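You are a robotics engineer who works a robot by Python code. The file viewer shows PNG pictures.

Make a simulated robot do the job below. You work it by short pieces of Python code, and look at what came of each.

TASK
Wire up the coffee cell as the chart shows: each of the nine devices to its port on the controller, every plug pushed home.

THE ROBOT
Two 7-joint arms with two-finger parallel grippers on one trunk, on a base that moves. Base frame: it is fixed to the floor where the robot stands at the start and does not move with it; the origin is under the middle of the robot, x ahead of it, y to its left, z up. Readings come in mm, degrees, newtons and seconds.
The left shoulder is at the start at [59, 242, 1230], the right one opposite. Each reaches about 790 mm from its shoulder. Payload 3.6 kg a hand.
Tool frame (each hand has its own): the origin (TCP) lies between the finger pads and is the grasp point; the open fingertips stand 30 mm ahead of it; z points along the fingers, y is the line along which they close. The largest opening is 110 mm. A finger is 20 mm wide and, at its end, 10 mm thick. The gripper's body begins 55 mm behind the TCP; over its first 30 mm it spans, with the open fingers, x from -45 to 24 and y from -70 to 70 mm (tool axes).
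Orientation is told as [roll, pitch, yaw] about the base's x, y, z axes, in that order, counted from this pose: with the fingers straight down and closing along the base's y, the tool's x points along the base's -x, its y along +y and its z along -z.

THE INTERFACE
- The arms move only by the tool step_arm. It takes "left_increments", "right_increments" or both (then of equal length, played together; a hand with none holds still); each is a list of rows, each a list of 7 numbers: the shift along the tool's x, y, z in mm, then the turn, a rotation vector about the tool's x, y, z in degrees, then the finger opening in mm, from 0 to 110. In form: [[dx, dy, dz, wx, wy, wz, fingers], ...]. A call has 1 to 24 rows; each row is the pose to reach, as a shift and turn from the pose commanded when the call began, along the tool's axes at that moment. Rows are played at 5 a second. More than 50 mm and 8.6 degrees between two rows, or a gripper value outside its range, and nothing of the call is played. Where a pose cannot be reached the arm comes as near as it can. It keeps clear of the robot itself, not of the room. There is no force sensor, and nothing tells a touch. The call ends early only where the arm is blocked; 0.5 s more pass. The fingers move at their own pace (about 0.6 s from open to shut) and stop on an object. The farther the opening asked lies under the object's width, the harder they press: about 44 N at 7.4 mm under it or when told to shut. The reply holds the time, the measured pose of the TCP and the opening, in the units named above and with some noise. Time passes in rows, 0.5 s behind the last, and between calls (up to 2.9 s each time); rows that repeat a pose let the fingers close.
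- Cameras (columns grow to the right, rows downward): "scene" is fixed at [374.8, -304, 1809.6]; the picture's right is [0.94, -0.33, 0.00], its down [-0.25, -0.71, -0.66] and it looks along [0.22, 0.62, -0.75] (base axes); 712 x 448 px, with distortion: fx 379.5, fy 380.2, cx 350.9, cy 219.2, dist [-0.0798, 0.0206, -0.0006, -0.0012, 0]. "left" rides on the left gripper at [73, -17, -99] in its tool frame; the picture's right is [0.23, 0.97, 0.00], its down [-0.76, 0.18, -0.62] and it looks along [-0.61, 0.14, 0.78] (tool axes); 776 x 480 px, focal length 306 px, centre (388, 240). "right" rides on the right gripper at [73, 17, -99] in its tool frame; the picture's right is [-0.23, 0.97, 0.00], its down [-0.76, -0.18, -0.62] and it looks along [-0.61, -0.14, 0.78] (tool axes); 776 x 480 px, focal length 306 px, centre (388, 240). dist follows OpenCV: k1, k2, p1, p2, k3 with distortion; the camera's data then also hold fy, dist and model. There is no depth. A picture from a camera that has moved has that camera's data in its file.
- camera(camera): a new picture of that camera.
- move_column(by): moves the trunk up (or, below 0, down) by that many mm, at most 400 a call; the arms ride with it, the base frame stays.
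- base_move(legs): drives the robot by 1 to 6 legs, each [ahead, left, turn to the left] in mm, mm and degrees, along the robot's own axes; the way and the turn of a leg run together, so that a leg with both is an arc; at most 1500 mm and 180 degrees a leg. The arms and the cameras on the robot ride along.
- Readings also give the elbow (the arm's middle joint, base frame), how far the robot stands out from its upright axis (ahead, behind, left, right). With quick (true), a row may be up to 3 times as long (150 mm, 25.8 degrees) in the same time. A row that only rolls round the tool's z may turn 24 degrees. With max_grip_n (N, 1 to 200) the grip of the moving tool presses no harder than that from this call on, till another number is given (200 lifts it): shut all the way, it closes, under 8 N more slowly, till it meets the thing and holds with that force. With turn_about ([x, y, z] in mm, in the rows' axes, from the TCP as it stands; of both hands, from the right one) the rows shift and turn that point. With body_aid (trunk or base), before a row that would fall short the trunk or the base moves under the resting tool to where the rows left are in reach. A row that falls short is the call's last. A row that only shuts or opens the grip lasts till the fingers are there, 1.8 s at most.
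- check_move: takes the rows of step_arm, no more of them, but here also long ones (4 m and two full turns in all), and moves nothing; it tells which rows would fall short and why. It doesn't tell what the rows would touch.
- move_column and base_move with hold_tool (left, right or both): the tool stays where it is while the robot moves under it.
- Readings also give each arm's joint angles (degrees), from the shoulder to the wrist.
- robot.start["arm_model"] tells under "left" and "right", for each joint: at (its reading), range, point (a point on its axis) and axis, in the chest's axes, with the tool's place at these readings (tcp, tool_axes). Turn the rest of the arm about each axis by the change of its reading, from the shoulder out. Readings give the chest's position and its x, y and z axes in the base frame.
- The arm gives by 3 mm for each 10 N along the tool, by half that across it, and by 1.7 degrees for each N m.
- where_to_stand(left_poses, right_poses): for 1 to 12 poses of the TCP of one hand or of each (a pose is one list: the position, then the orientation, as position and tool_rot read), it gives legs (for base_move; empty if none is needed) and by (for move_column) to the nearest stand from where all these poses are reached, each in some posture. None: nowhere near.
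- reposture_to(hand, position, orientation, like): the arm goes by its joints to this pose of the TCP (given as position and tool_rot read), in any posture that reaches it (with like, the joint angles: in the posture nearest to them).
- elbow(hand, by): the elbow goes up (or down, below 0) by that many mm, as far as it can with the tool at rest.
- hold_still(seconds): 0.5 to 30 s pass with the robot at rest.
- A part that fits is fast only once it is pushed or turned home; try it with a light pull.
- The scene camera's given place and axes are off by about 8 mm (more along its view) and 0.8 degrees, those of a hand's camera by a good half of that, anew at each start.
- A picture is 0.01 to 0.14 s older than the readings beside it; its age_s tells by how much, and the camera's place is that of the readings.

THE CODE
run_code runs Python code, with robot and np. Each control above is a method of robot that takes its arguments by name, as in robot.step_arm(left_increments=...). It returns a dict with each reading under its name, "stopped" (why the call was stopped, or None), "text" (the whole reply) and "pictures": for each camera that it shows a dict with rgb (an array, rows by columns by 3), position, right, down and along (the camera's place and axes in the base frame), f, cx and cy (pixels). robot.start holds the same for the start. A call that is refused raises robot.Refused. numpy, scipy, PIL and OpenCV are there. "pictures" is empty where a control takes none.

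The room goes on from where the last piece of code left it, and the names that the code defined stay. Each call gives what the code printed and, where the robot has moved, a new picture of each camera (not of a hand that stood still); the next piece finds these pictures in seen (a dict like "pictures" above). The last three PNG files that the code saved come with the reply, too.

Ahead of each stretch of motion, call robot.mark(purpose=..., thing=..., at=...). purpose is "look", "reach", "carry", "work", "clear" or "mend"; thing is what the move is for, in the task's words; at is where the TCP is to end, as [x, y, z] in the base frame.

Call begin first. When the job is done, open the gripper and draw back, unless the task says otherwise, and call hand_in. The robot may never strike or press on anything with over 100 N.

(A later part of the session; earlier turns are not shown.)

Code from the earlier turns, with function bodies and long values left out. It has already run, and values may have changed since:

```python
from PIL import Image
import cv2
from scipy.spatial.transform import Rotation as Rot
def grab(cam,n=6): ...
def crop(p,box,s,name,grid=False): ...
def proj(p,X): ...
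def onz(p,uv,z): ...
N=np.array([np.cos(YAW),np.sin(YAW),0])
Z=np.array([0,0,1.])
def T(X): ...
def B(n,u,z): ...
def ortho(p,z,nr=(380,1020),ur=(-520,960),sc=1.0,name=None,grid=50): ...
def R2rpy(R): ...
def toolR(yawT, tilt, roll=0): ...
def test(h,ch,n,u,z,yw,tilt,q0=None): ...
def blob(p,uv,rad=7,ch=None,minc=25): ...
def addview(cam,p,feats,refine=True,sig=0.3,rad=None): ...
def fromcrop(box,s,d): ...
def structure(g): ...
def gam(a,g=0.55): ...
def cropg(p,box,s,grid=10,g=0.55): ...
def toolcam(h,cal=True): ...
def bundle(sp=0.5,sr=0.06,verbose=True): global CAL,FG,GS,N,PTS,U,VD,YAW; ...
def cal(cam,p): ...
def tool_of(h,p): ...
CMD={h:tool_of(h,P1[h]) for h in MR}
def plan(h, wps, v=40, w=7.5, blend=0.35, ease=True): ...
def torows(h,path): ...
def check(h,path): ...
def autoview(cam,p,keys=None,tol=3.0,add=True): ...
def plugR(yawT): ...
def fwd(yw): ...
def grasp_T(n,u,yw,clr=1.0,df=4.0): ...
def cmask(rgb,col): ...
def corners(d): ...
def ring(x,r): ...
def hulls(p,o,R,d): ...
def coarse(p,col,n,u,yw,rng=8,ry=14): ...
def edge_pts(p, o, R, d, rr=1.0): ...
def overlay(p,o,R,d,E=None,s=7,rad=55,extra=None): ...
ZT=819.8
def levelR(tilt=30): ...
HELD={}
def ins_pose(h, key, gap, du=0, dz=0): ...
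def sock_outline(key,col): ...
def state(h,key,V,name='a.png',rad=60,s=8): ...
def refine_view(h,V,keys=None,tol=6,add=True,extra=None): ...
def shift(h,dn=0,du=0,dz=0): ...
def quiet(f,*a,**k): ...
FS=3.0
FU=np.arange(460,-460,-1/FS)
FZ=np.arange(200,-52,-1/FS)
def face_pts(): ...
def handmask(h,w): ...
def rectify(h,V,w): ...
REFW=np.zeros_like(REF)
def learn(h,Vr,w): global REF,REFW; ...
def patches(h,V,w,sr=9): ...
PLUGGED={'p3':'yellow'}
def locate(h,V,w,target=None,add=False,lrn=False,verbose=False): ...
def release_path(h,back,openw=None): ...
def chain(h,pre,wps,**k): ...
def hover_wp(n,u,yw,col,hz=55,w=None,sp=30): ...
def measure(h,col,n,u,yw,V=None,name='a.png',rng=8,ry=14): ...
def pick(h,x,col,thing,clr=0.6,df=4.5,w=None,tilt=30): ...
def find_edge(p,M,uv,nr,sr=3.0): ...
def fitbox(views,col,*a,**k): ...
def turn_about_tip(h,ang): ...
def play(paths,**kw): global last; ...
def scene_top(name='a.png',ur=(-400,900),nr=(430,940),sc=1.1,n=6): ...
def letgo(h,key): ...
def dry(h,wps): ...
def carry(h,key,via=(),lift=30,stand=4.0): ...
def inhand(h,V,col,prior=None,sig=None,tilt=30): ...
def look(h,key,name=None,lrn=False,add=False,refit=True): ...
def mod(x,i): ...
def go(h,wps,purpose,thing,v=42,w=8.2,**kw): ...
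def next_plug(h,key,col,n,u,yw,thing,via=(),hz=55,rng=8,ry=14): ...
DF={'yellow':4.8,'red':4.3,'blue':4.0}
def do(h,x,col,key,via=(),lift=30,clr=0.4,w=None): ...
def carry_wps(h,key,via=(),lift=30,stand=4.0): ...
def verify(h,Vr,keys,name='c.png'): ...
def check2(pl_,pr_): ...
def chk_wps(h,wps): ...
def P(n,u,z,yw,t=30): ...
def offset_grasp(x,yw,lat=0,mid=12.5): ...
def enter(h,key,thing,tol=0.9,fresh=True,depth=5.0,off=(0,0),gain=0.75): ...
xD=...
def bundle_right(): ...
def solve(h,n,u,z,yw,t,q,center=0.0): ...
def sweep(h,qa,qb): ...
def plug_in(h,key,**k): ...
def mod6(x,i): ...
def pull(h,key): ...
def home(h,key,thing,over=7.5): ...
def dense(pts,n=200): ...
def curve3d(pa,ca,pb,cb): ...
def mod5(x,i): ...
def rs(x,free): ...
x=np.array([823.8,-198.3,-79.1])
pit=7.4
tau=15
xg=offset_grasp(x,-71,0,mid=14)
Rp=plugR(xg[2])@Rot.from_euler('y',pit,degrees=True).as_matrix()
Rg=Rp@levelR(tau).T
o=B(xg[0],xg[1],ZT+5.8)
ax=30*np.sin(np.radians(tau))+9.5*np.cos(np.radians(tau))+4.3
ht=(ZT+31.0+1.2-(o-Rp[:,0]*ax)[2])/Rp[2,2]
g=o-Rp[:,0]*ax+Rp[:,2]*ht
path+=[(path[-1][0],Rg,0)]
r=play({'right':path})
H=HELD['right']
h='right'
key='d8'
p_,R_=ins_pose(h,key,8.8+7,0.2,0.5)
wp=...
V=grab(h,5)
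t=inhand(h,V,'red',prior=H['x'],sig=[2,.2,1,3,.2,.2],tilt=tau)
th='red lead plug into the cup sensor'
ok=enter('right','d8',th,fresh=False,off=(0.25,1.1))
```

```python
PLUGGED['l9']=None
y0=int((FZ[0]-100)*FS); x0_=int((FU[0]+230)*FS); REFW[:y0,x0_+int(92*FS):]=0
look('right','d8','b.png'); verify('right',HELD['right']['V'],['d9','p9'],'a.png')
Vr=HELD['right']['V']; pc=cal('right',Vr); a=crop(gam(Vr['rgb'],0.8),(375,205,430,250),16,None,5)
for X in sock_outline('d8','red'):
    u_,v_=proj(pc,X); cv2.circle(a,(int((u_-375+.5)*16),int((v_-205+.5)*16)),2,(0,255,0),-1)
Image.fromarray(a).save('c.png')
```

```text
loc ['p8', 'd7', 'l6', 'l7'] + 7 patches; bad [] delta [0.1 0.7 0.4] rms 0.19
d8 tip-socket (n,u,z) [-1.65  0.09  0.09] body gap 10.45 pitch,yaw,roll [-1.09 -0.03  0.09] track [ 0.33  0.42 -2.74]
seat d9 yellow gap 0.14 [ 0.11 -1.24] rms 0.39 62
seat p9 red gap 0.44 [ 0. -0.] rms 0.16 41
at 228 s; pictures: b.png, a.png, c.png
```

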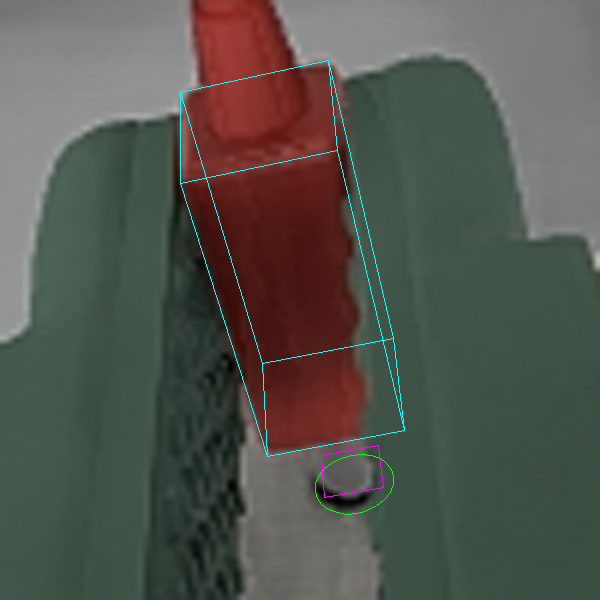

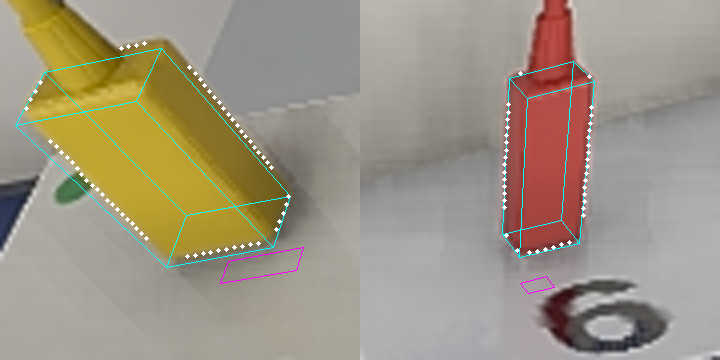

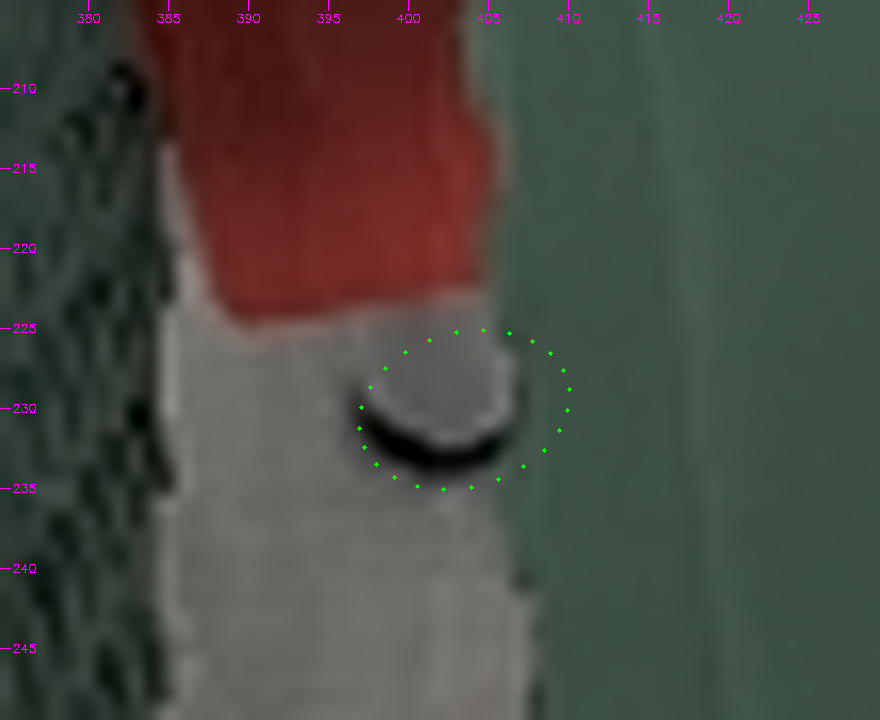

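```python
h='right'; R_=CMD[h][1]
go(h,[(shift(h,6.0,0,-0.6),R_,0,3)],'work',th); e,_=look(h,'d8','b.png')
if e[0]>0.3: print(home(h,'d8',th,over=6.5))
```

```text
right [ 885.4  -45.9 1028.6] err [-1.8  0.3 -1.9] w 11.1
  loc ['p8', 'd7', 'l6', 'l7'] + 7 patches; bad [] delta [-0.4  1.2  1. ] rms 0.19
d8 tip-socket (n,u,z) [2.08 0.03 0.03] body gap 6.72 pitch,yaw,roll [-0.99  0.04  0.17] track [-1.92  0.3  -2.17]
right [ 891.3  -46.7 1028.5] err [-7.2 -0.5 -2. ] w 11.1
  loc ['p8', 'd7', 'l7'] + 7 patches; bad [] delta [-1.3  1.7  0.6] rms 0.22
d8 tip-socket (n,u,z) [ 7.29 -0.11  0.48] body gap 1.51 pitch,yaw,roll [-0.14  0.09  0.1 ] track [-7.62  0.16 -1.31]
right [ 890.9  -47.3 1028.2] err [ 1.6 -1.2 -2.3] w 11.1
HOME gap 1.51 -> 1.58 lag 7.6 pull 1.2
True
at 231 s; pictures: scene, right, b.png
```

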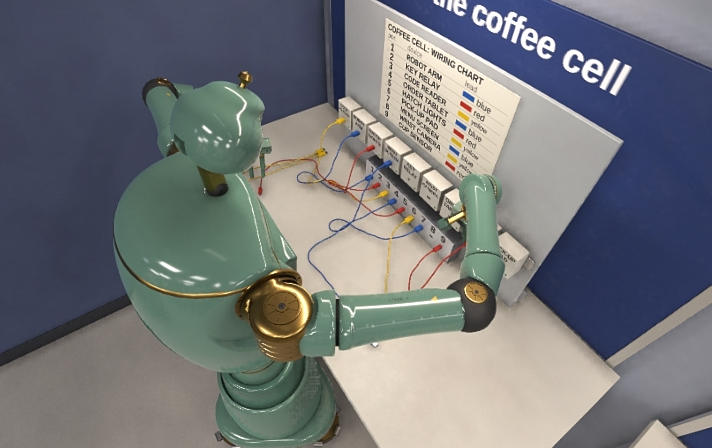

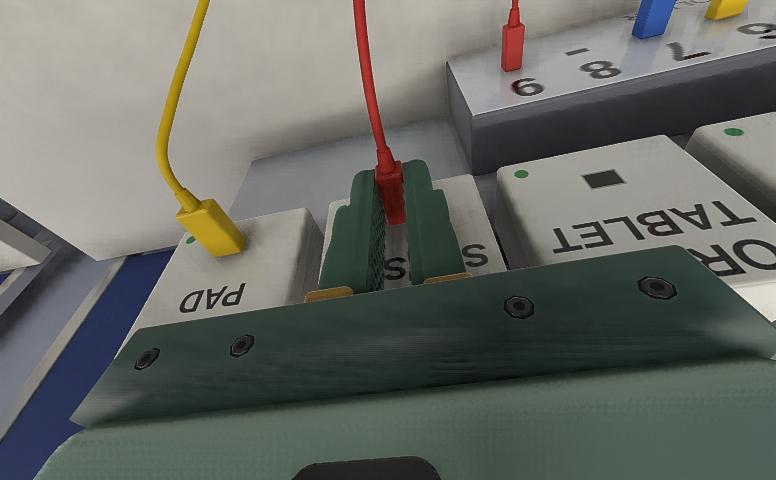

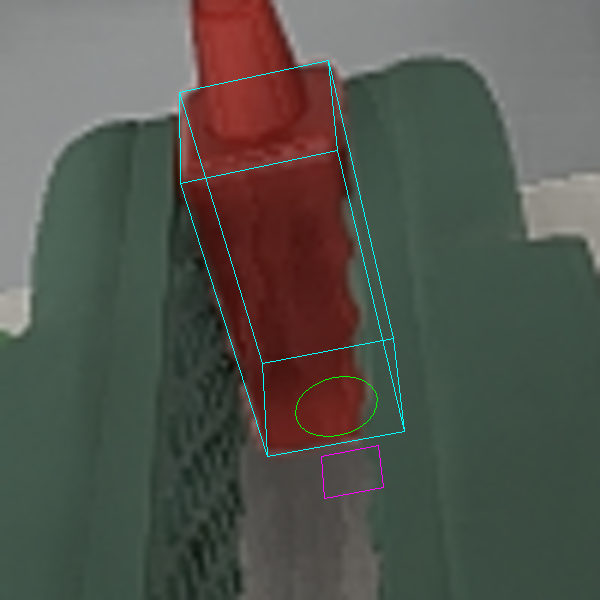

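```python
wp=[(CMD['right'][0]+B(-25,0,42),CMD['right'][1],24,24),(B(700,-240,1110),toolR(22,18),60,42)]
dry('right',wp); wp[0]=letgo('right','d8')[:3]+(24,); go('right',wp,'clear','plug in the cup sensor')
x,V=measure('left','red',*xD)
sv=grab('scene',8); ortho(cal('scene',sv),824,(430,940),(-350,900),1.1,'b.png'); crop(sv,(235,125,350,205),10,'c.png',10);
```

```text
right [ 700.4 -240.5 1111.2] err [ 0.4 -0.5  1.2] w 59.5 q [96, 87, -78, 123, 122, -99, 44] t 234.8
plug red [ 547.9  595.7 -117.8] rms 0.35 45
at 235 s; pictures: scene, right, a.png, b.png, c.png
```

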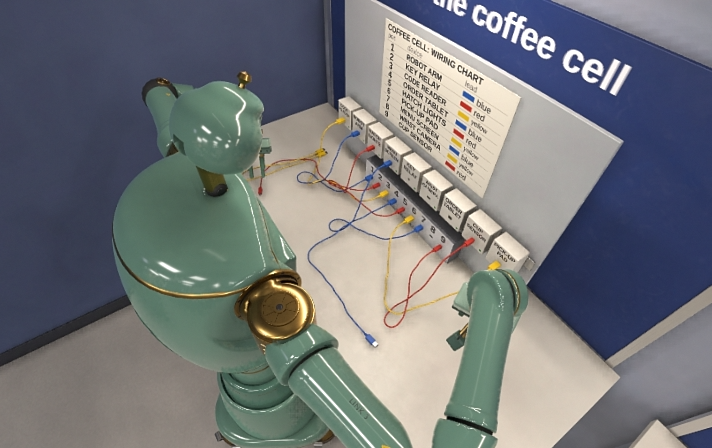

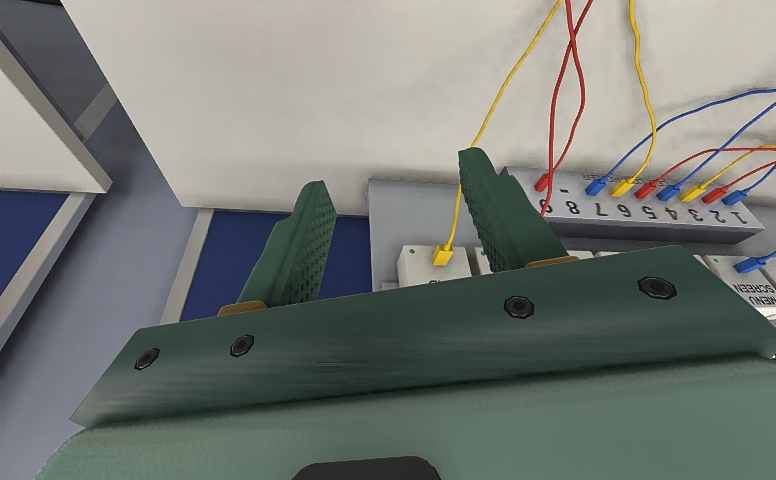

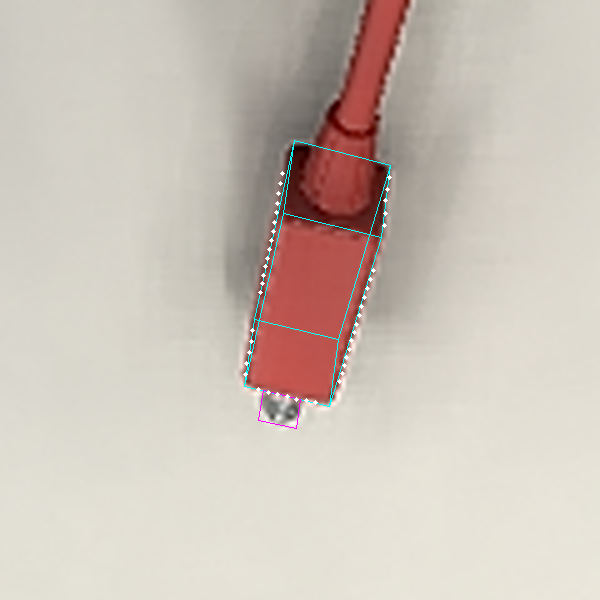

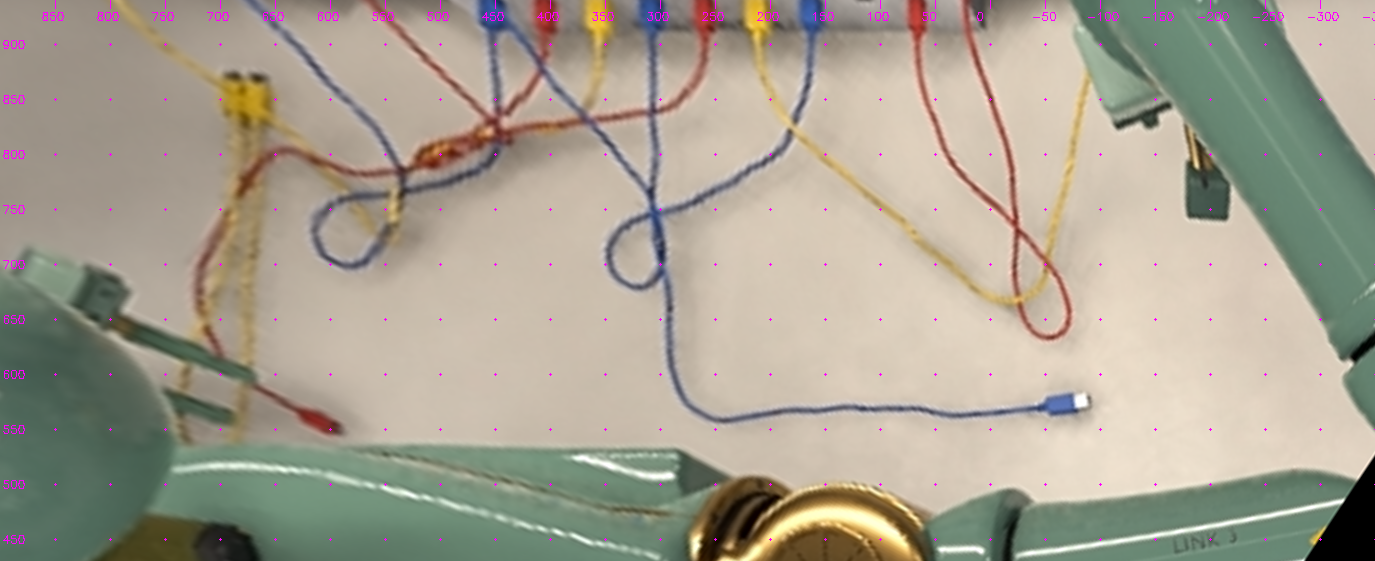

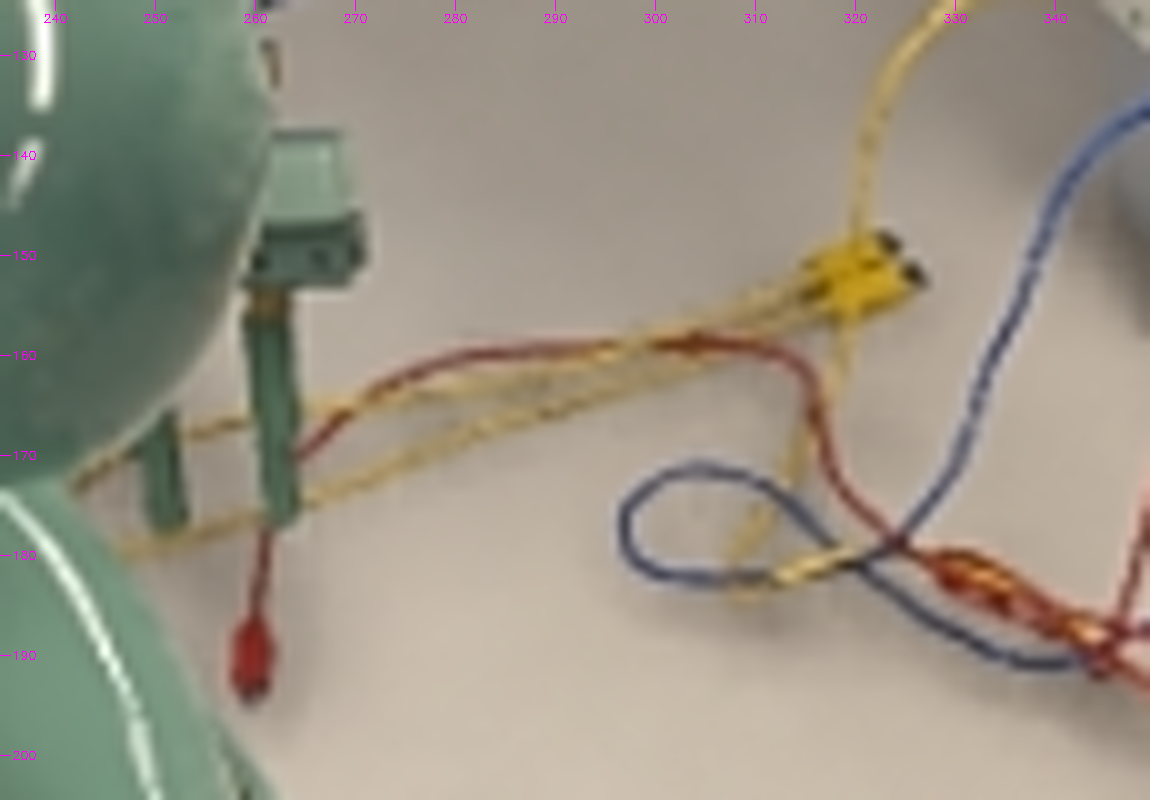

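```python
hv=hover_wp(862,686,0,'yellow',hz=70,w=30); wp=[(B(680,680,965),toolR(-58,30),29,42),hv]
dry('left',wp); go('left',wp,'reach','yellow lead plug for port 8')
V=grab('left',5); crop(V,(290,0,520,200),6,'a.png',10); ortho(cal('left',V),826,(740,900),(600,770),5,'b.png',10);
```

```text
left [835.8 684.4 924. ] err [ 1.  -1.6  2.5] w 29.2 q [68, 73, -80, 78, 95, -49, 19] t 238.7
at 239 s; pictures: scene, left, a.png, b.png
```

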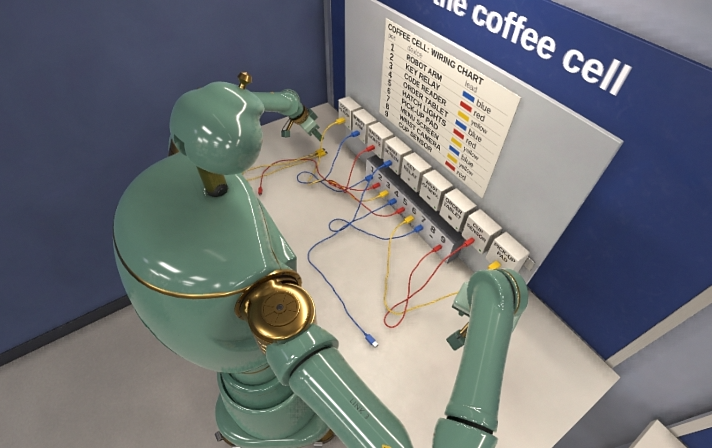

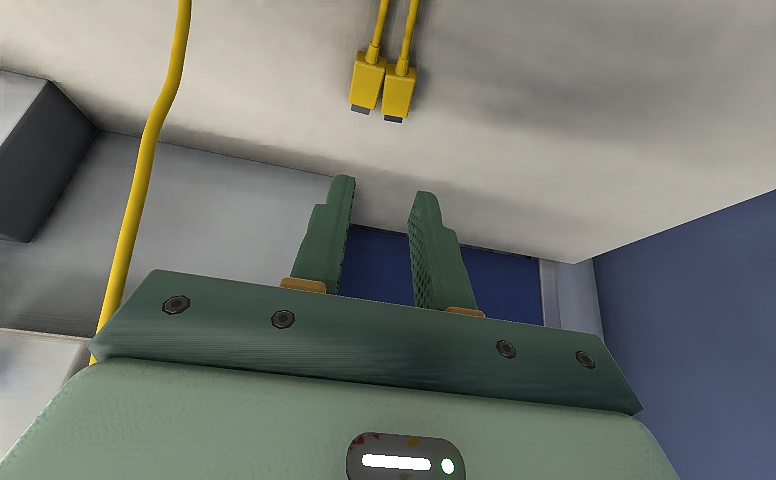

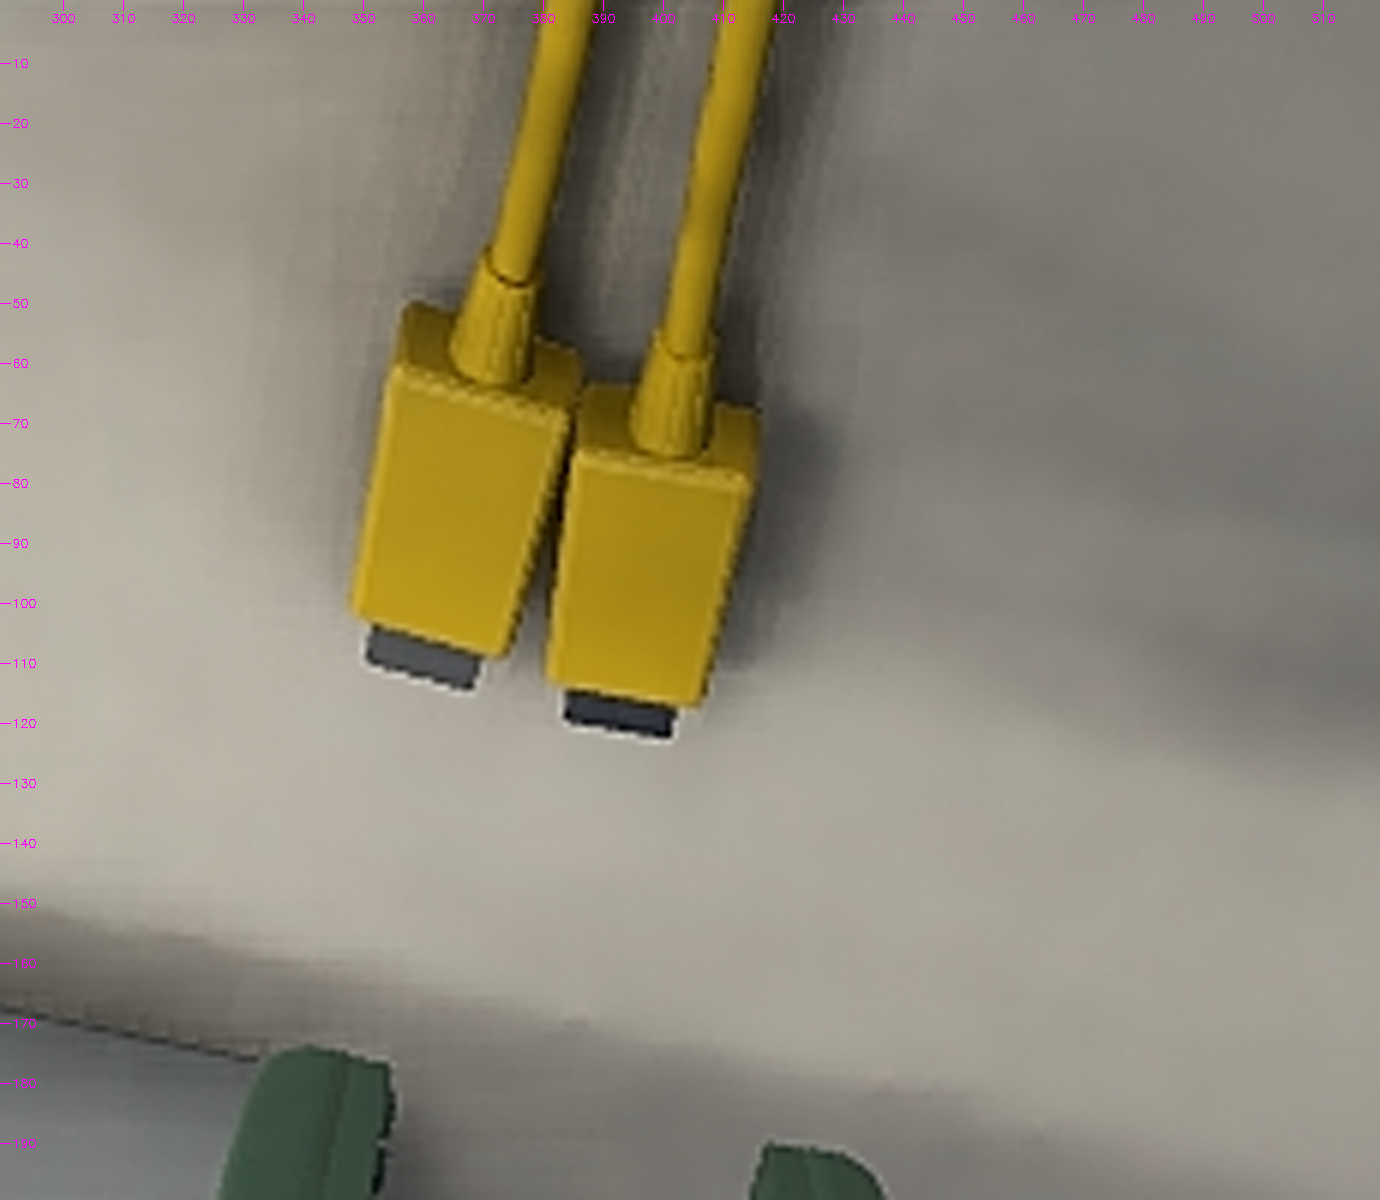

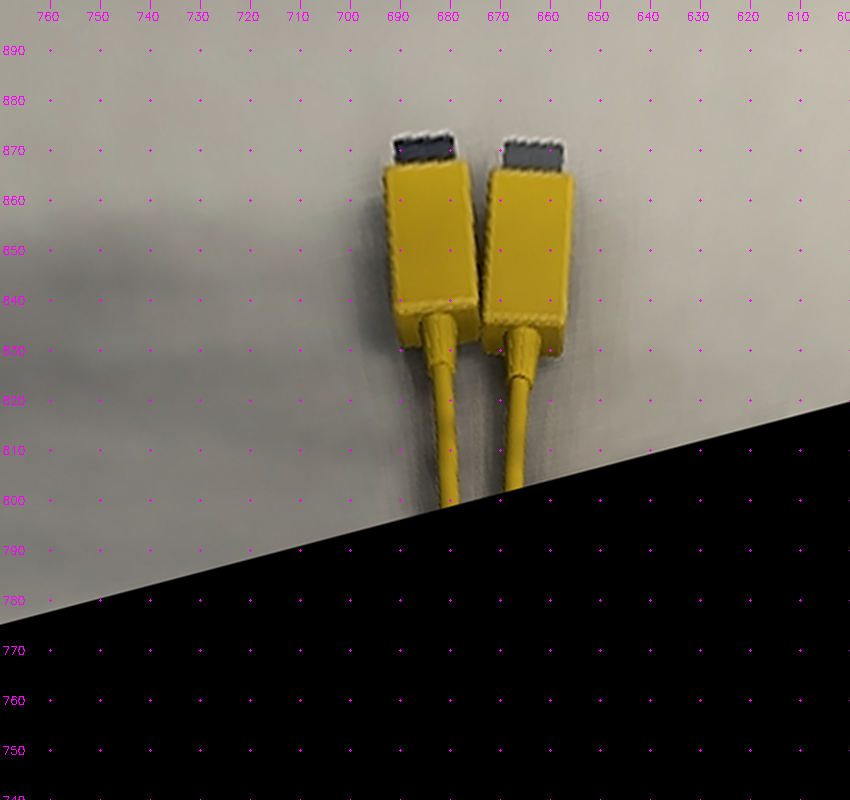

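```python
p=cal('left',V); tp=T(tool_of('left',V)[0]); print(tp,T(CMD['left'][0]))
for nm,pts,zs in (('F2',[(404.5,55),(407.5,35),(410.5,15)],(827,829,831)),('F1',[(375,42),(379,22),(383,3)],(824,823,822))):
    print(nm,[T(onz(p,uv,z)).round(1) for uv,z in zip(pts,zs)])
Rg=toolR(0,30); uc=681.3; wd=26
wp=[(B(807,uc-1.75-2.6+wd/2+0.8,ZT+30.73+20),Rg,wd,22)]
go('left',wp,'reach','cable of the outer yellow plug')
V=grab('left',5); p=cal('left',V); a=crop(V,(320,80,460,230),8,None,10)
tp,tR=tool_of('left',V); print(T(tp),T(CMD['left'][0]))
for dz,c in ((0,(255,0,255)),(-15.5,(0,255,0))):
    for y in (-wd/2,-wd/2-9,wd/2):
        P_=proj(p,[tp+Z*dz+tR@[9.5,y,30],tp+Z*dz+tR@[-9.5,y,30]]); cv2.line(a,*[tuple(((q_-[320,80]+.5)*8).astype(int).tolist()) for q_ in P_],c,1)
Image.fromarray(a).save('a.png'); ortho(p,827,(770,890),(630,730),7,'b.png',10);
```

```text
[834.55 683.67 924.03] [834.77 686.   921.53]
F2 [array([824.3, 681.9, 827. ]), array([812.6, 680.7, 829. ]), array([802.3, 679.6, 831. ])]
F1 [array([823.8, 666. , 824. ]), array([814.2, 666.4, 823. ]), array([806.1, 666.8, 822. ])]
left [807.6 690.  871.1] err [ 0.6 -0.7  0.6] w 26.4
[807.63 692.2  872.33] [807.   690.75 870.53]
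at 240 s; pictures: scene, left, a.png, b.png
```

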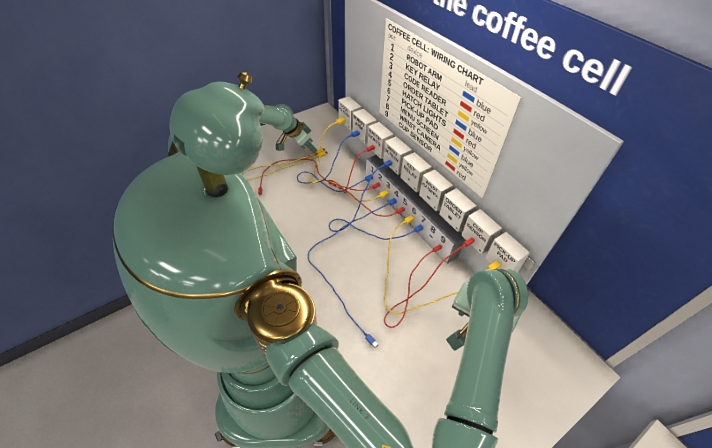

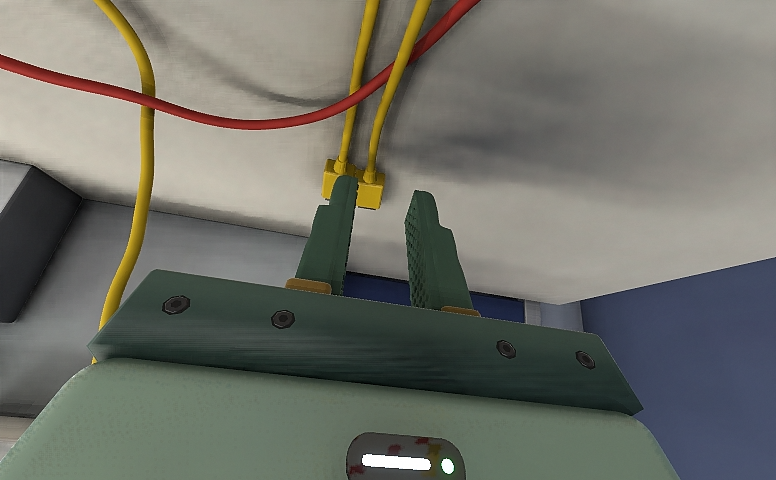

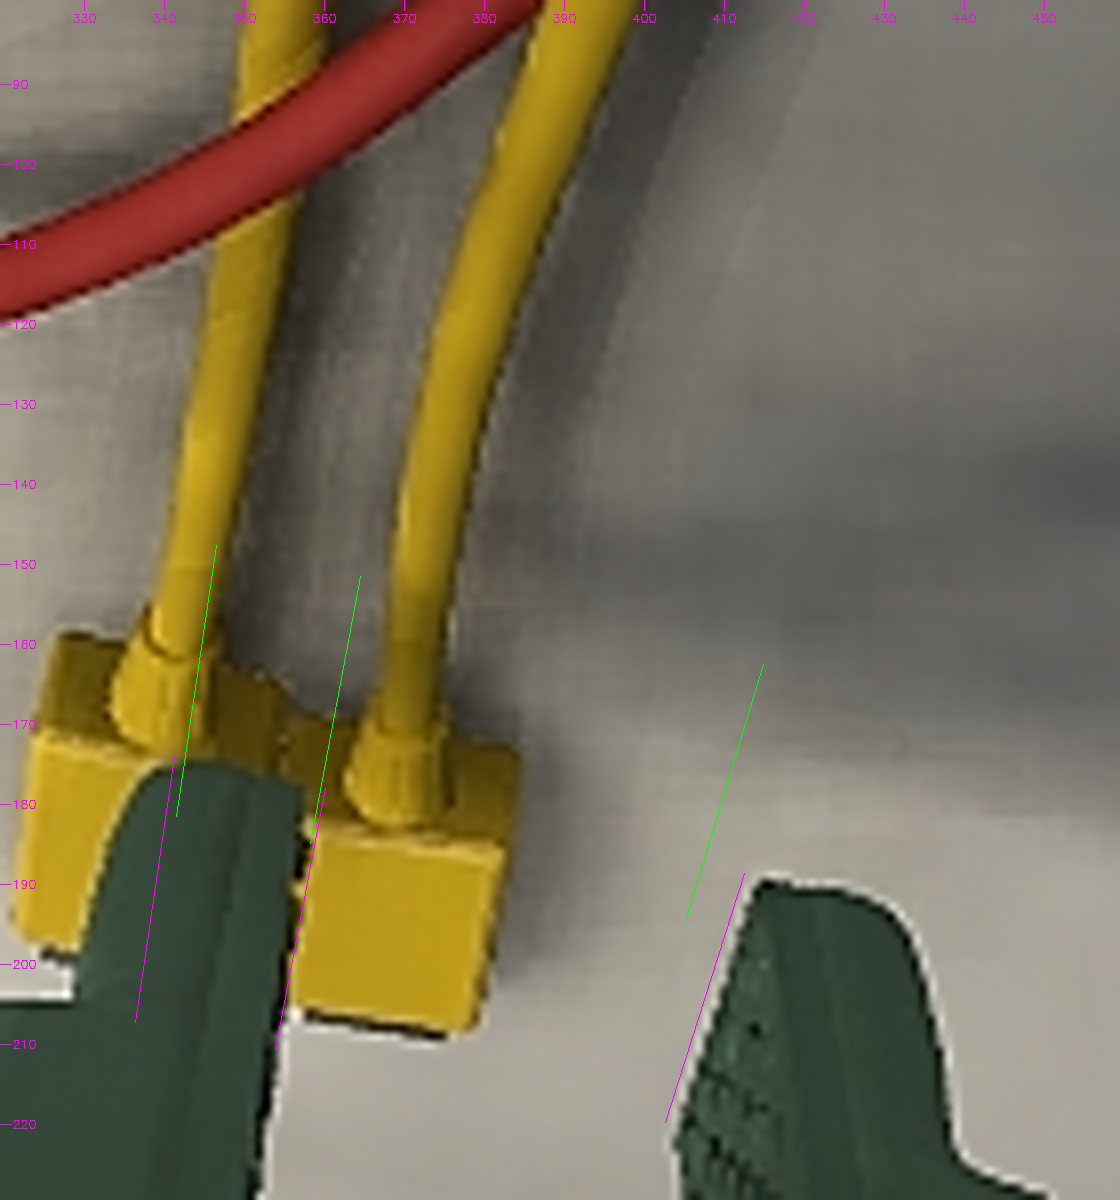

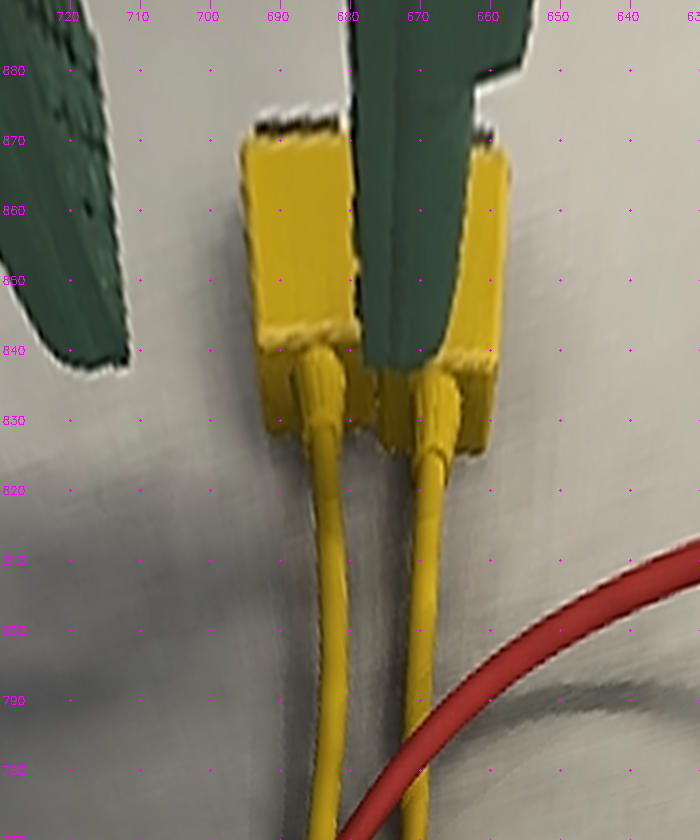

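```python
h='left'; c=CMD[h][0]+B(-1,1.0,-16.5)
path=plan(h,[(c,Rg,26,7)]); path+=[(c,Rg,0)]
robot.mark(purpose='reach',thing='cable of the outer yellow plug',at=c.round().tolist()); r=play({h:path})
if 1.0<r['left_width']<7:
    e_=c+B(0,26,0); path=plan(h,[(c+B(0,4,6),Rg,0,6),(e_+B(0,-4,6),Rg,0,10),(e_,Rg,0,6)])+[(e_,Rg,30)]
    robot.mark(purpose='carry',thing='outer yellow plug, aside from its twin',at=e_.round().tolist()); play({h:path})
    go(h,[(e_+B(3,0,22),Rg,30,15),(e_+B(22,0,42),Rg,30,20)],'reach','yellow lead plug for port 8')
    x,V=measure(h,'yellow',862,714,-5,rng=14,ry=25)
```

```text
left [805.9 692.  854.7] err [-0.1  0.2  0.7] w 0.8
at 242 s; pictures: scene, left
```

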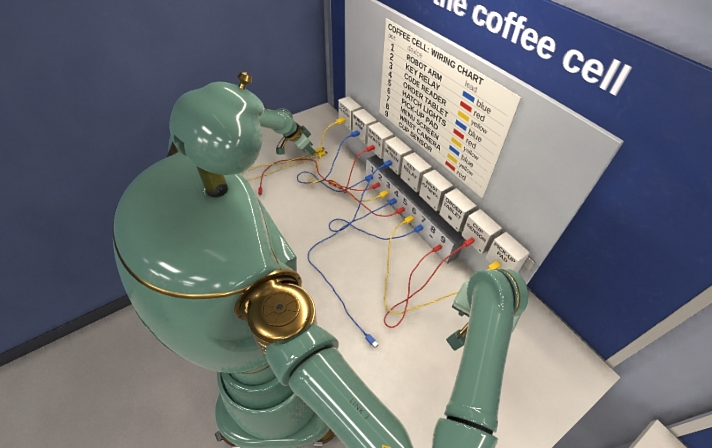

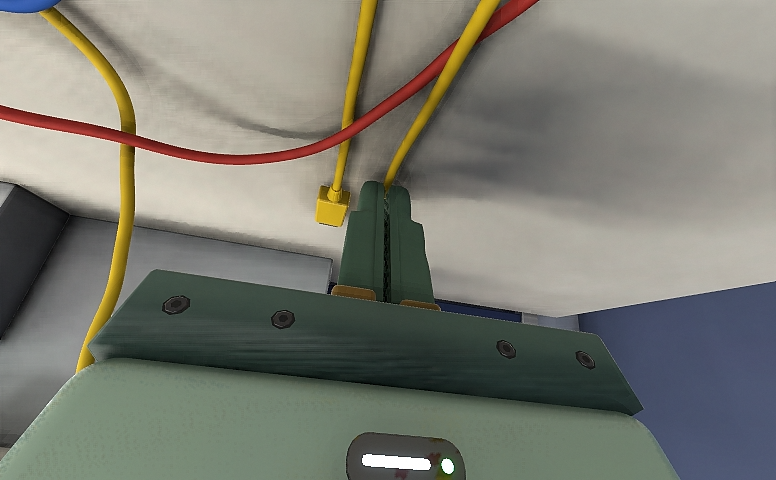

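```python
e_=c+B(0,26,0); path=plan(h,[(c+B(0,4,5),Rg,0,6),(e_+B(0,-4,5),Rg,0,10),(e_,Rg,0,6)])+[(e_,Rg,30)]
robot.mark(purpose='carry',thing='outer yellow plug, aside from its twin',at=e_.round().tolist()); play({h:path})
go(h,[(e_+B(3,0,22),Rg,30,15),(e_+B(22,0,42),Rg,30,20)],'reach','yellow lead plug for port 8')
x,V=measure(h,'yellow',862,714,-5,rng=14,ry=25)
```

```text
left [805.3 718.4 855.8] err [-0.7  0.7  1.8] w 29.7
left [827.5 718.7 896.8] err [-0.5  1.   0.8] w 29.7
plug yellow [869.1 718.8  -1.6] rms 0.37 48
at 246 s; pictures: scene, left, a.png
```

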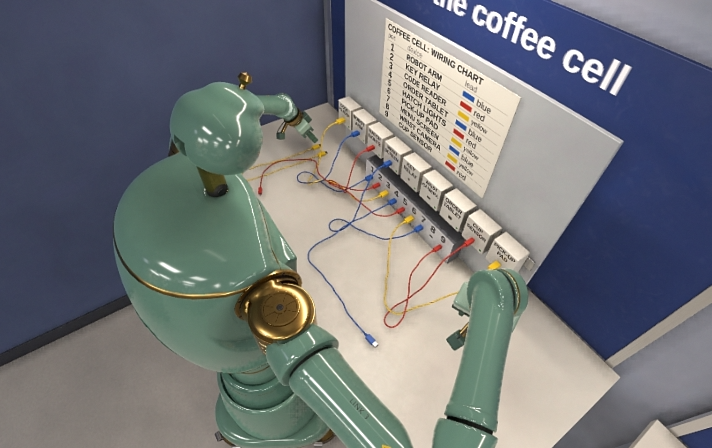

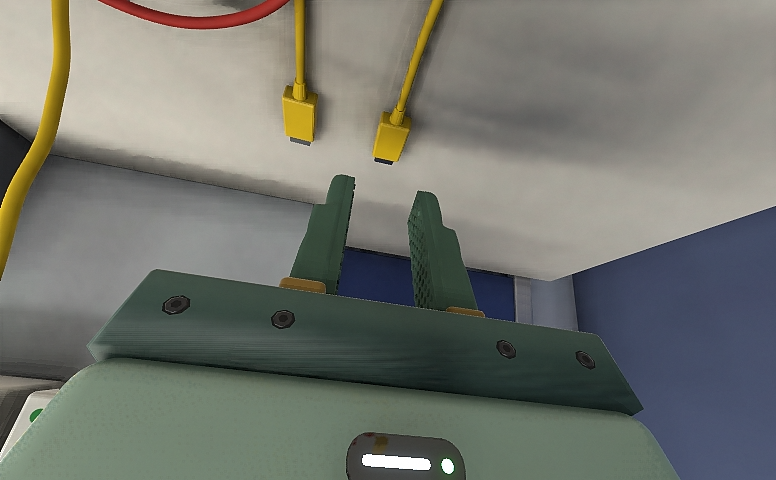

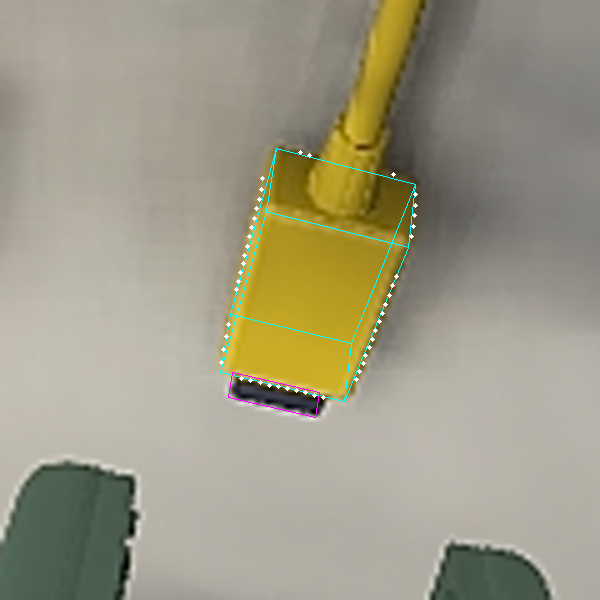

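```python
ok=pick('left',x,'yellow','yellow lead plug for port 8',clr=0.0,df=DF['yellow']); H=HELD['left']
if ok and abs(H['x'][3])<3:
    wp=[(CMD[h][0]+B(-8,0,45),CMD[h][1],0,24),(B(740,690,915),toolR(-35,30),0,36),(B(655,580,912),toolR(-65,30),0,36),(B(650,330,912),toolR(-65,30),0,40)]
    dry(h,wp); go(h,wp,'carry','yellow lead plug to port 8')
    sv=grab('scene',6); ortho(cal('scene',sv),824,(430,940),(-100,900),1.3,'b.png')
```

```text
left [841.5 720.9 851.2] err [0.4 1.3 0.7] w 15.6
inhand [ 23.85   0.01 -26.71  -0.12  -0.04  -0.  ] prior [ 27.23   0.   -28.06   0.04   0.     0.  ] rms 0.26 34
left [649.4 327.3 913.8] err [-0.6 -2.7  1.8] w 15.6 q [54, 66, -79, 133, 74, -60, 19] t 251.7
at 252 s; pictures: scene, left, a.png, b.png
```

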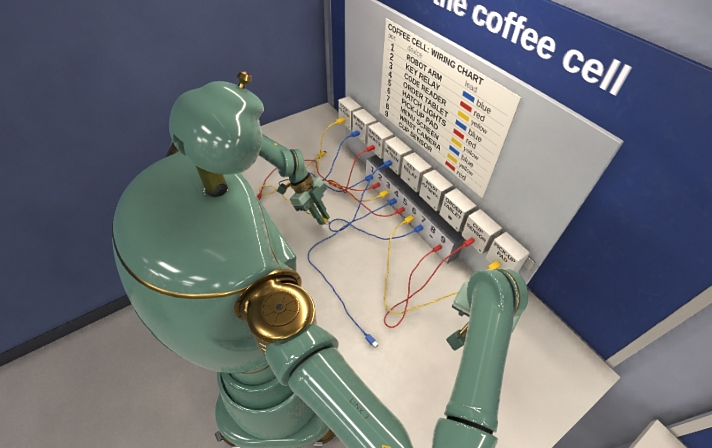

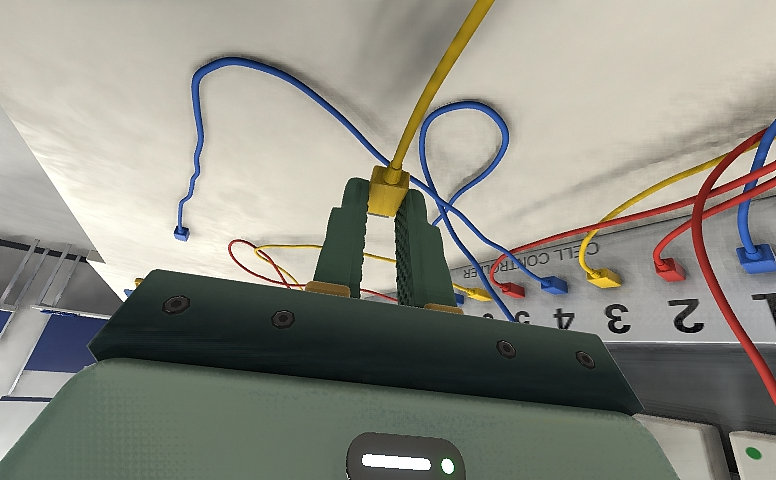

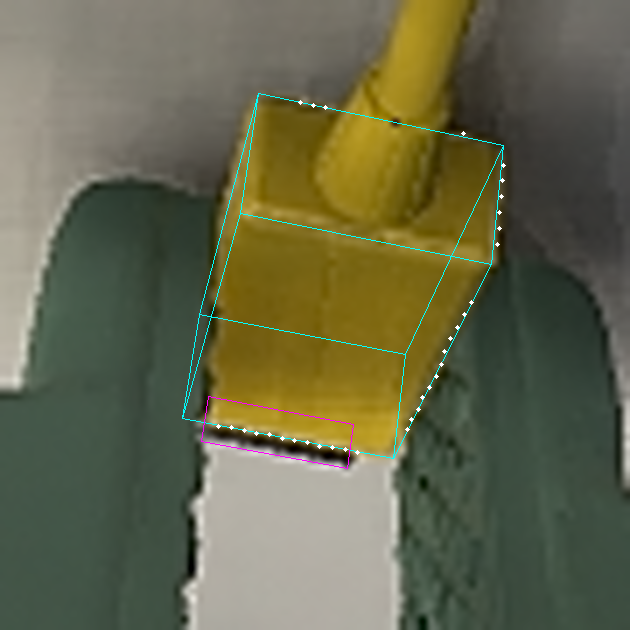

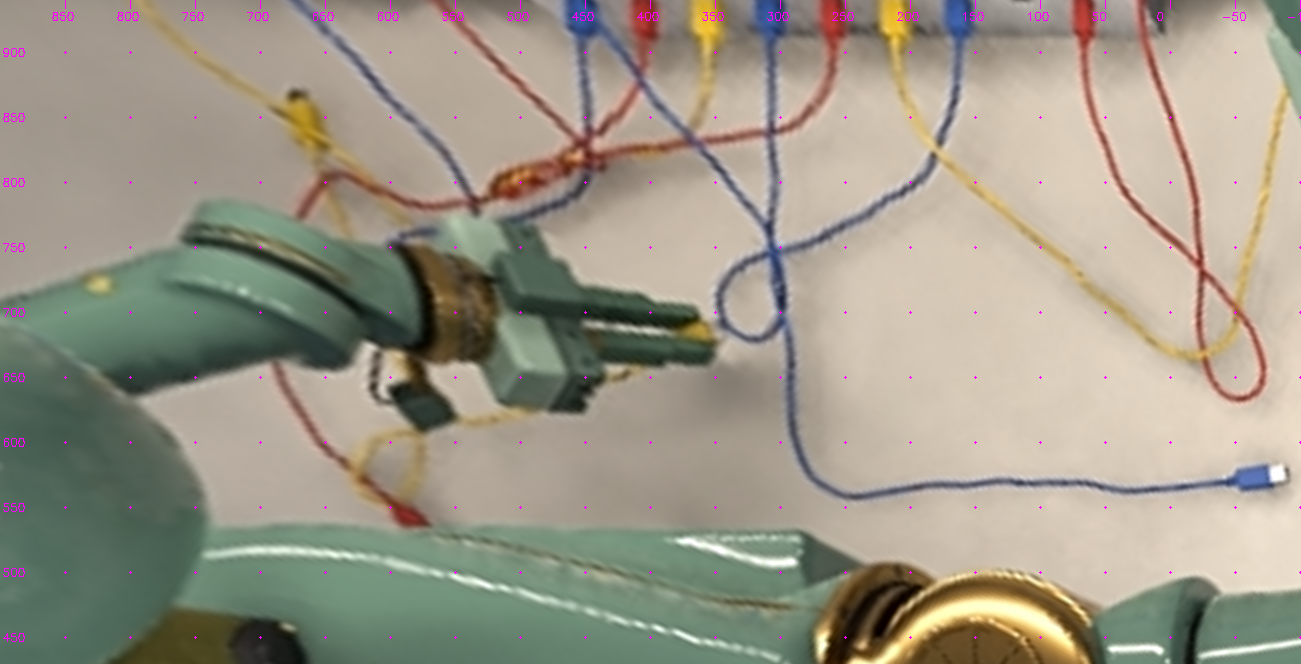

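```python
sv=grab('scene',12); crop(sv,(245,160,305,215),18,'a.png',5);
```

```text
at 252 s; pictures: a.png
```

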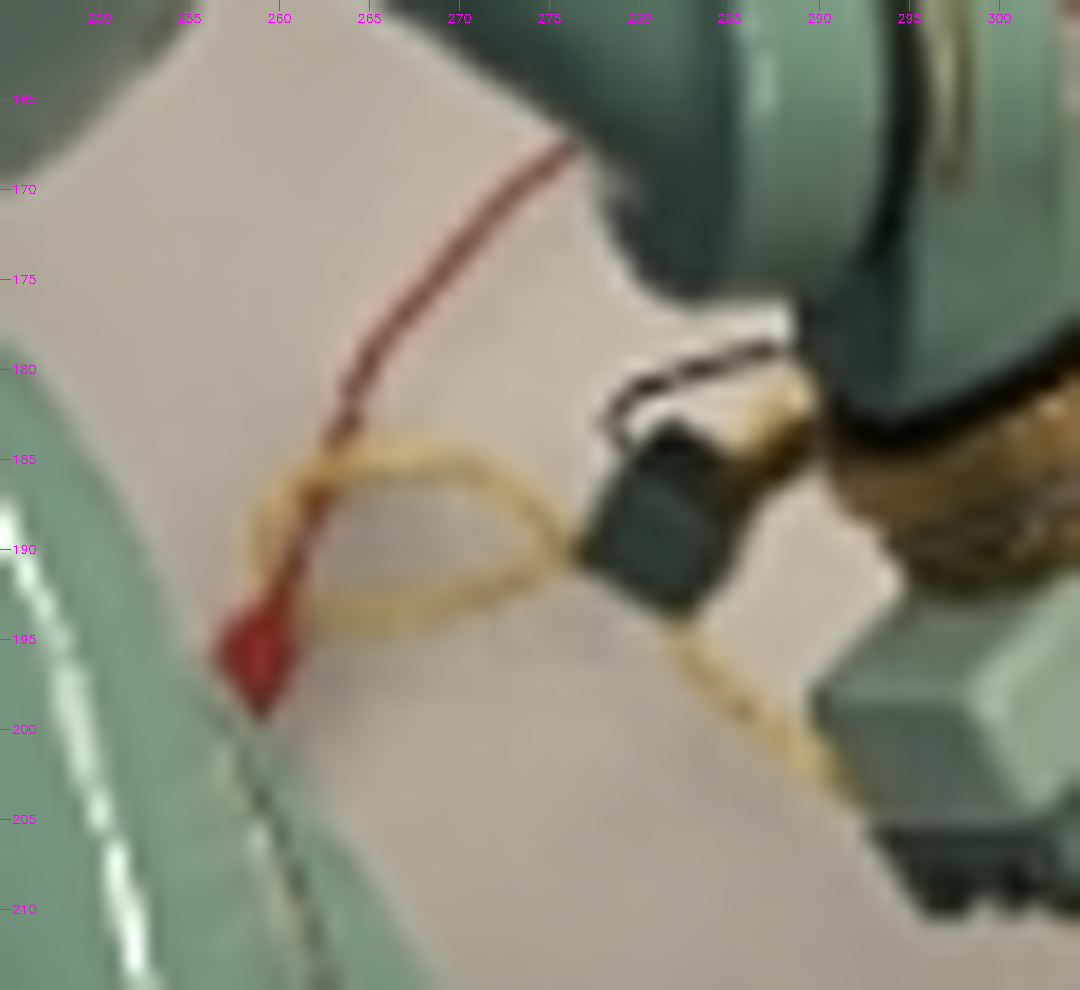

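```python
wp=[(B(590,250,905),toolR(-70,30),0,30),(B(585,130,905),toolR(-65,30),0,30)]
dry(h,wp); go(h,wp,'carry','yellow lead plug to port 8')
sv=grab('scene',10); ortho(cal('scene',sv),824,(430,940),(-100,900),1.3,'b.png'); crop(sv,(245,140,345,225),11,'a.png',5);
```

```text
left [585.9 128.3 904.5] err [ 0.9 -1.7 -0.5] w 15.5 q [51, 26, -86, 131, 59, -93, 62] t 254.6
at 255 s; pictures: scene, left, b.png, a.png
```

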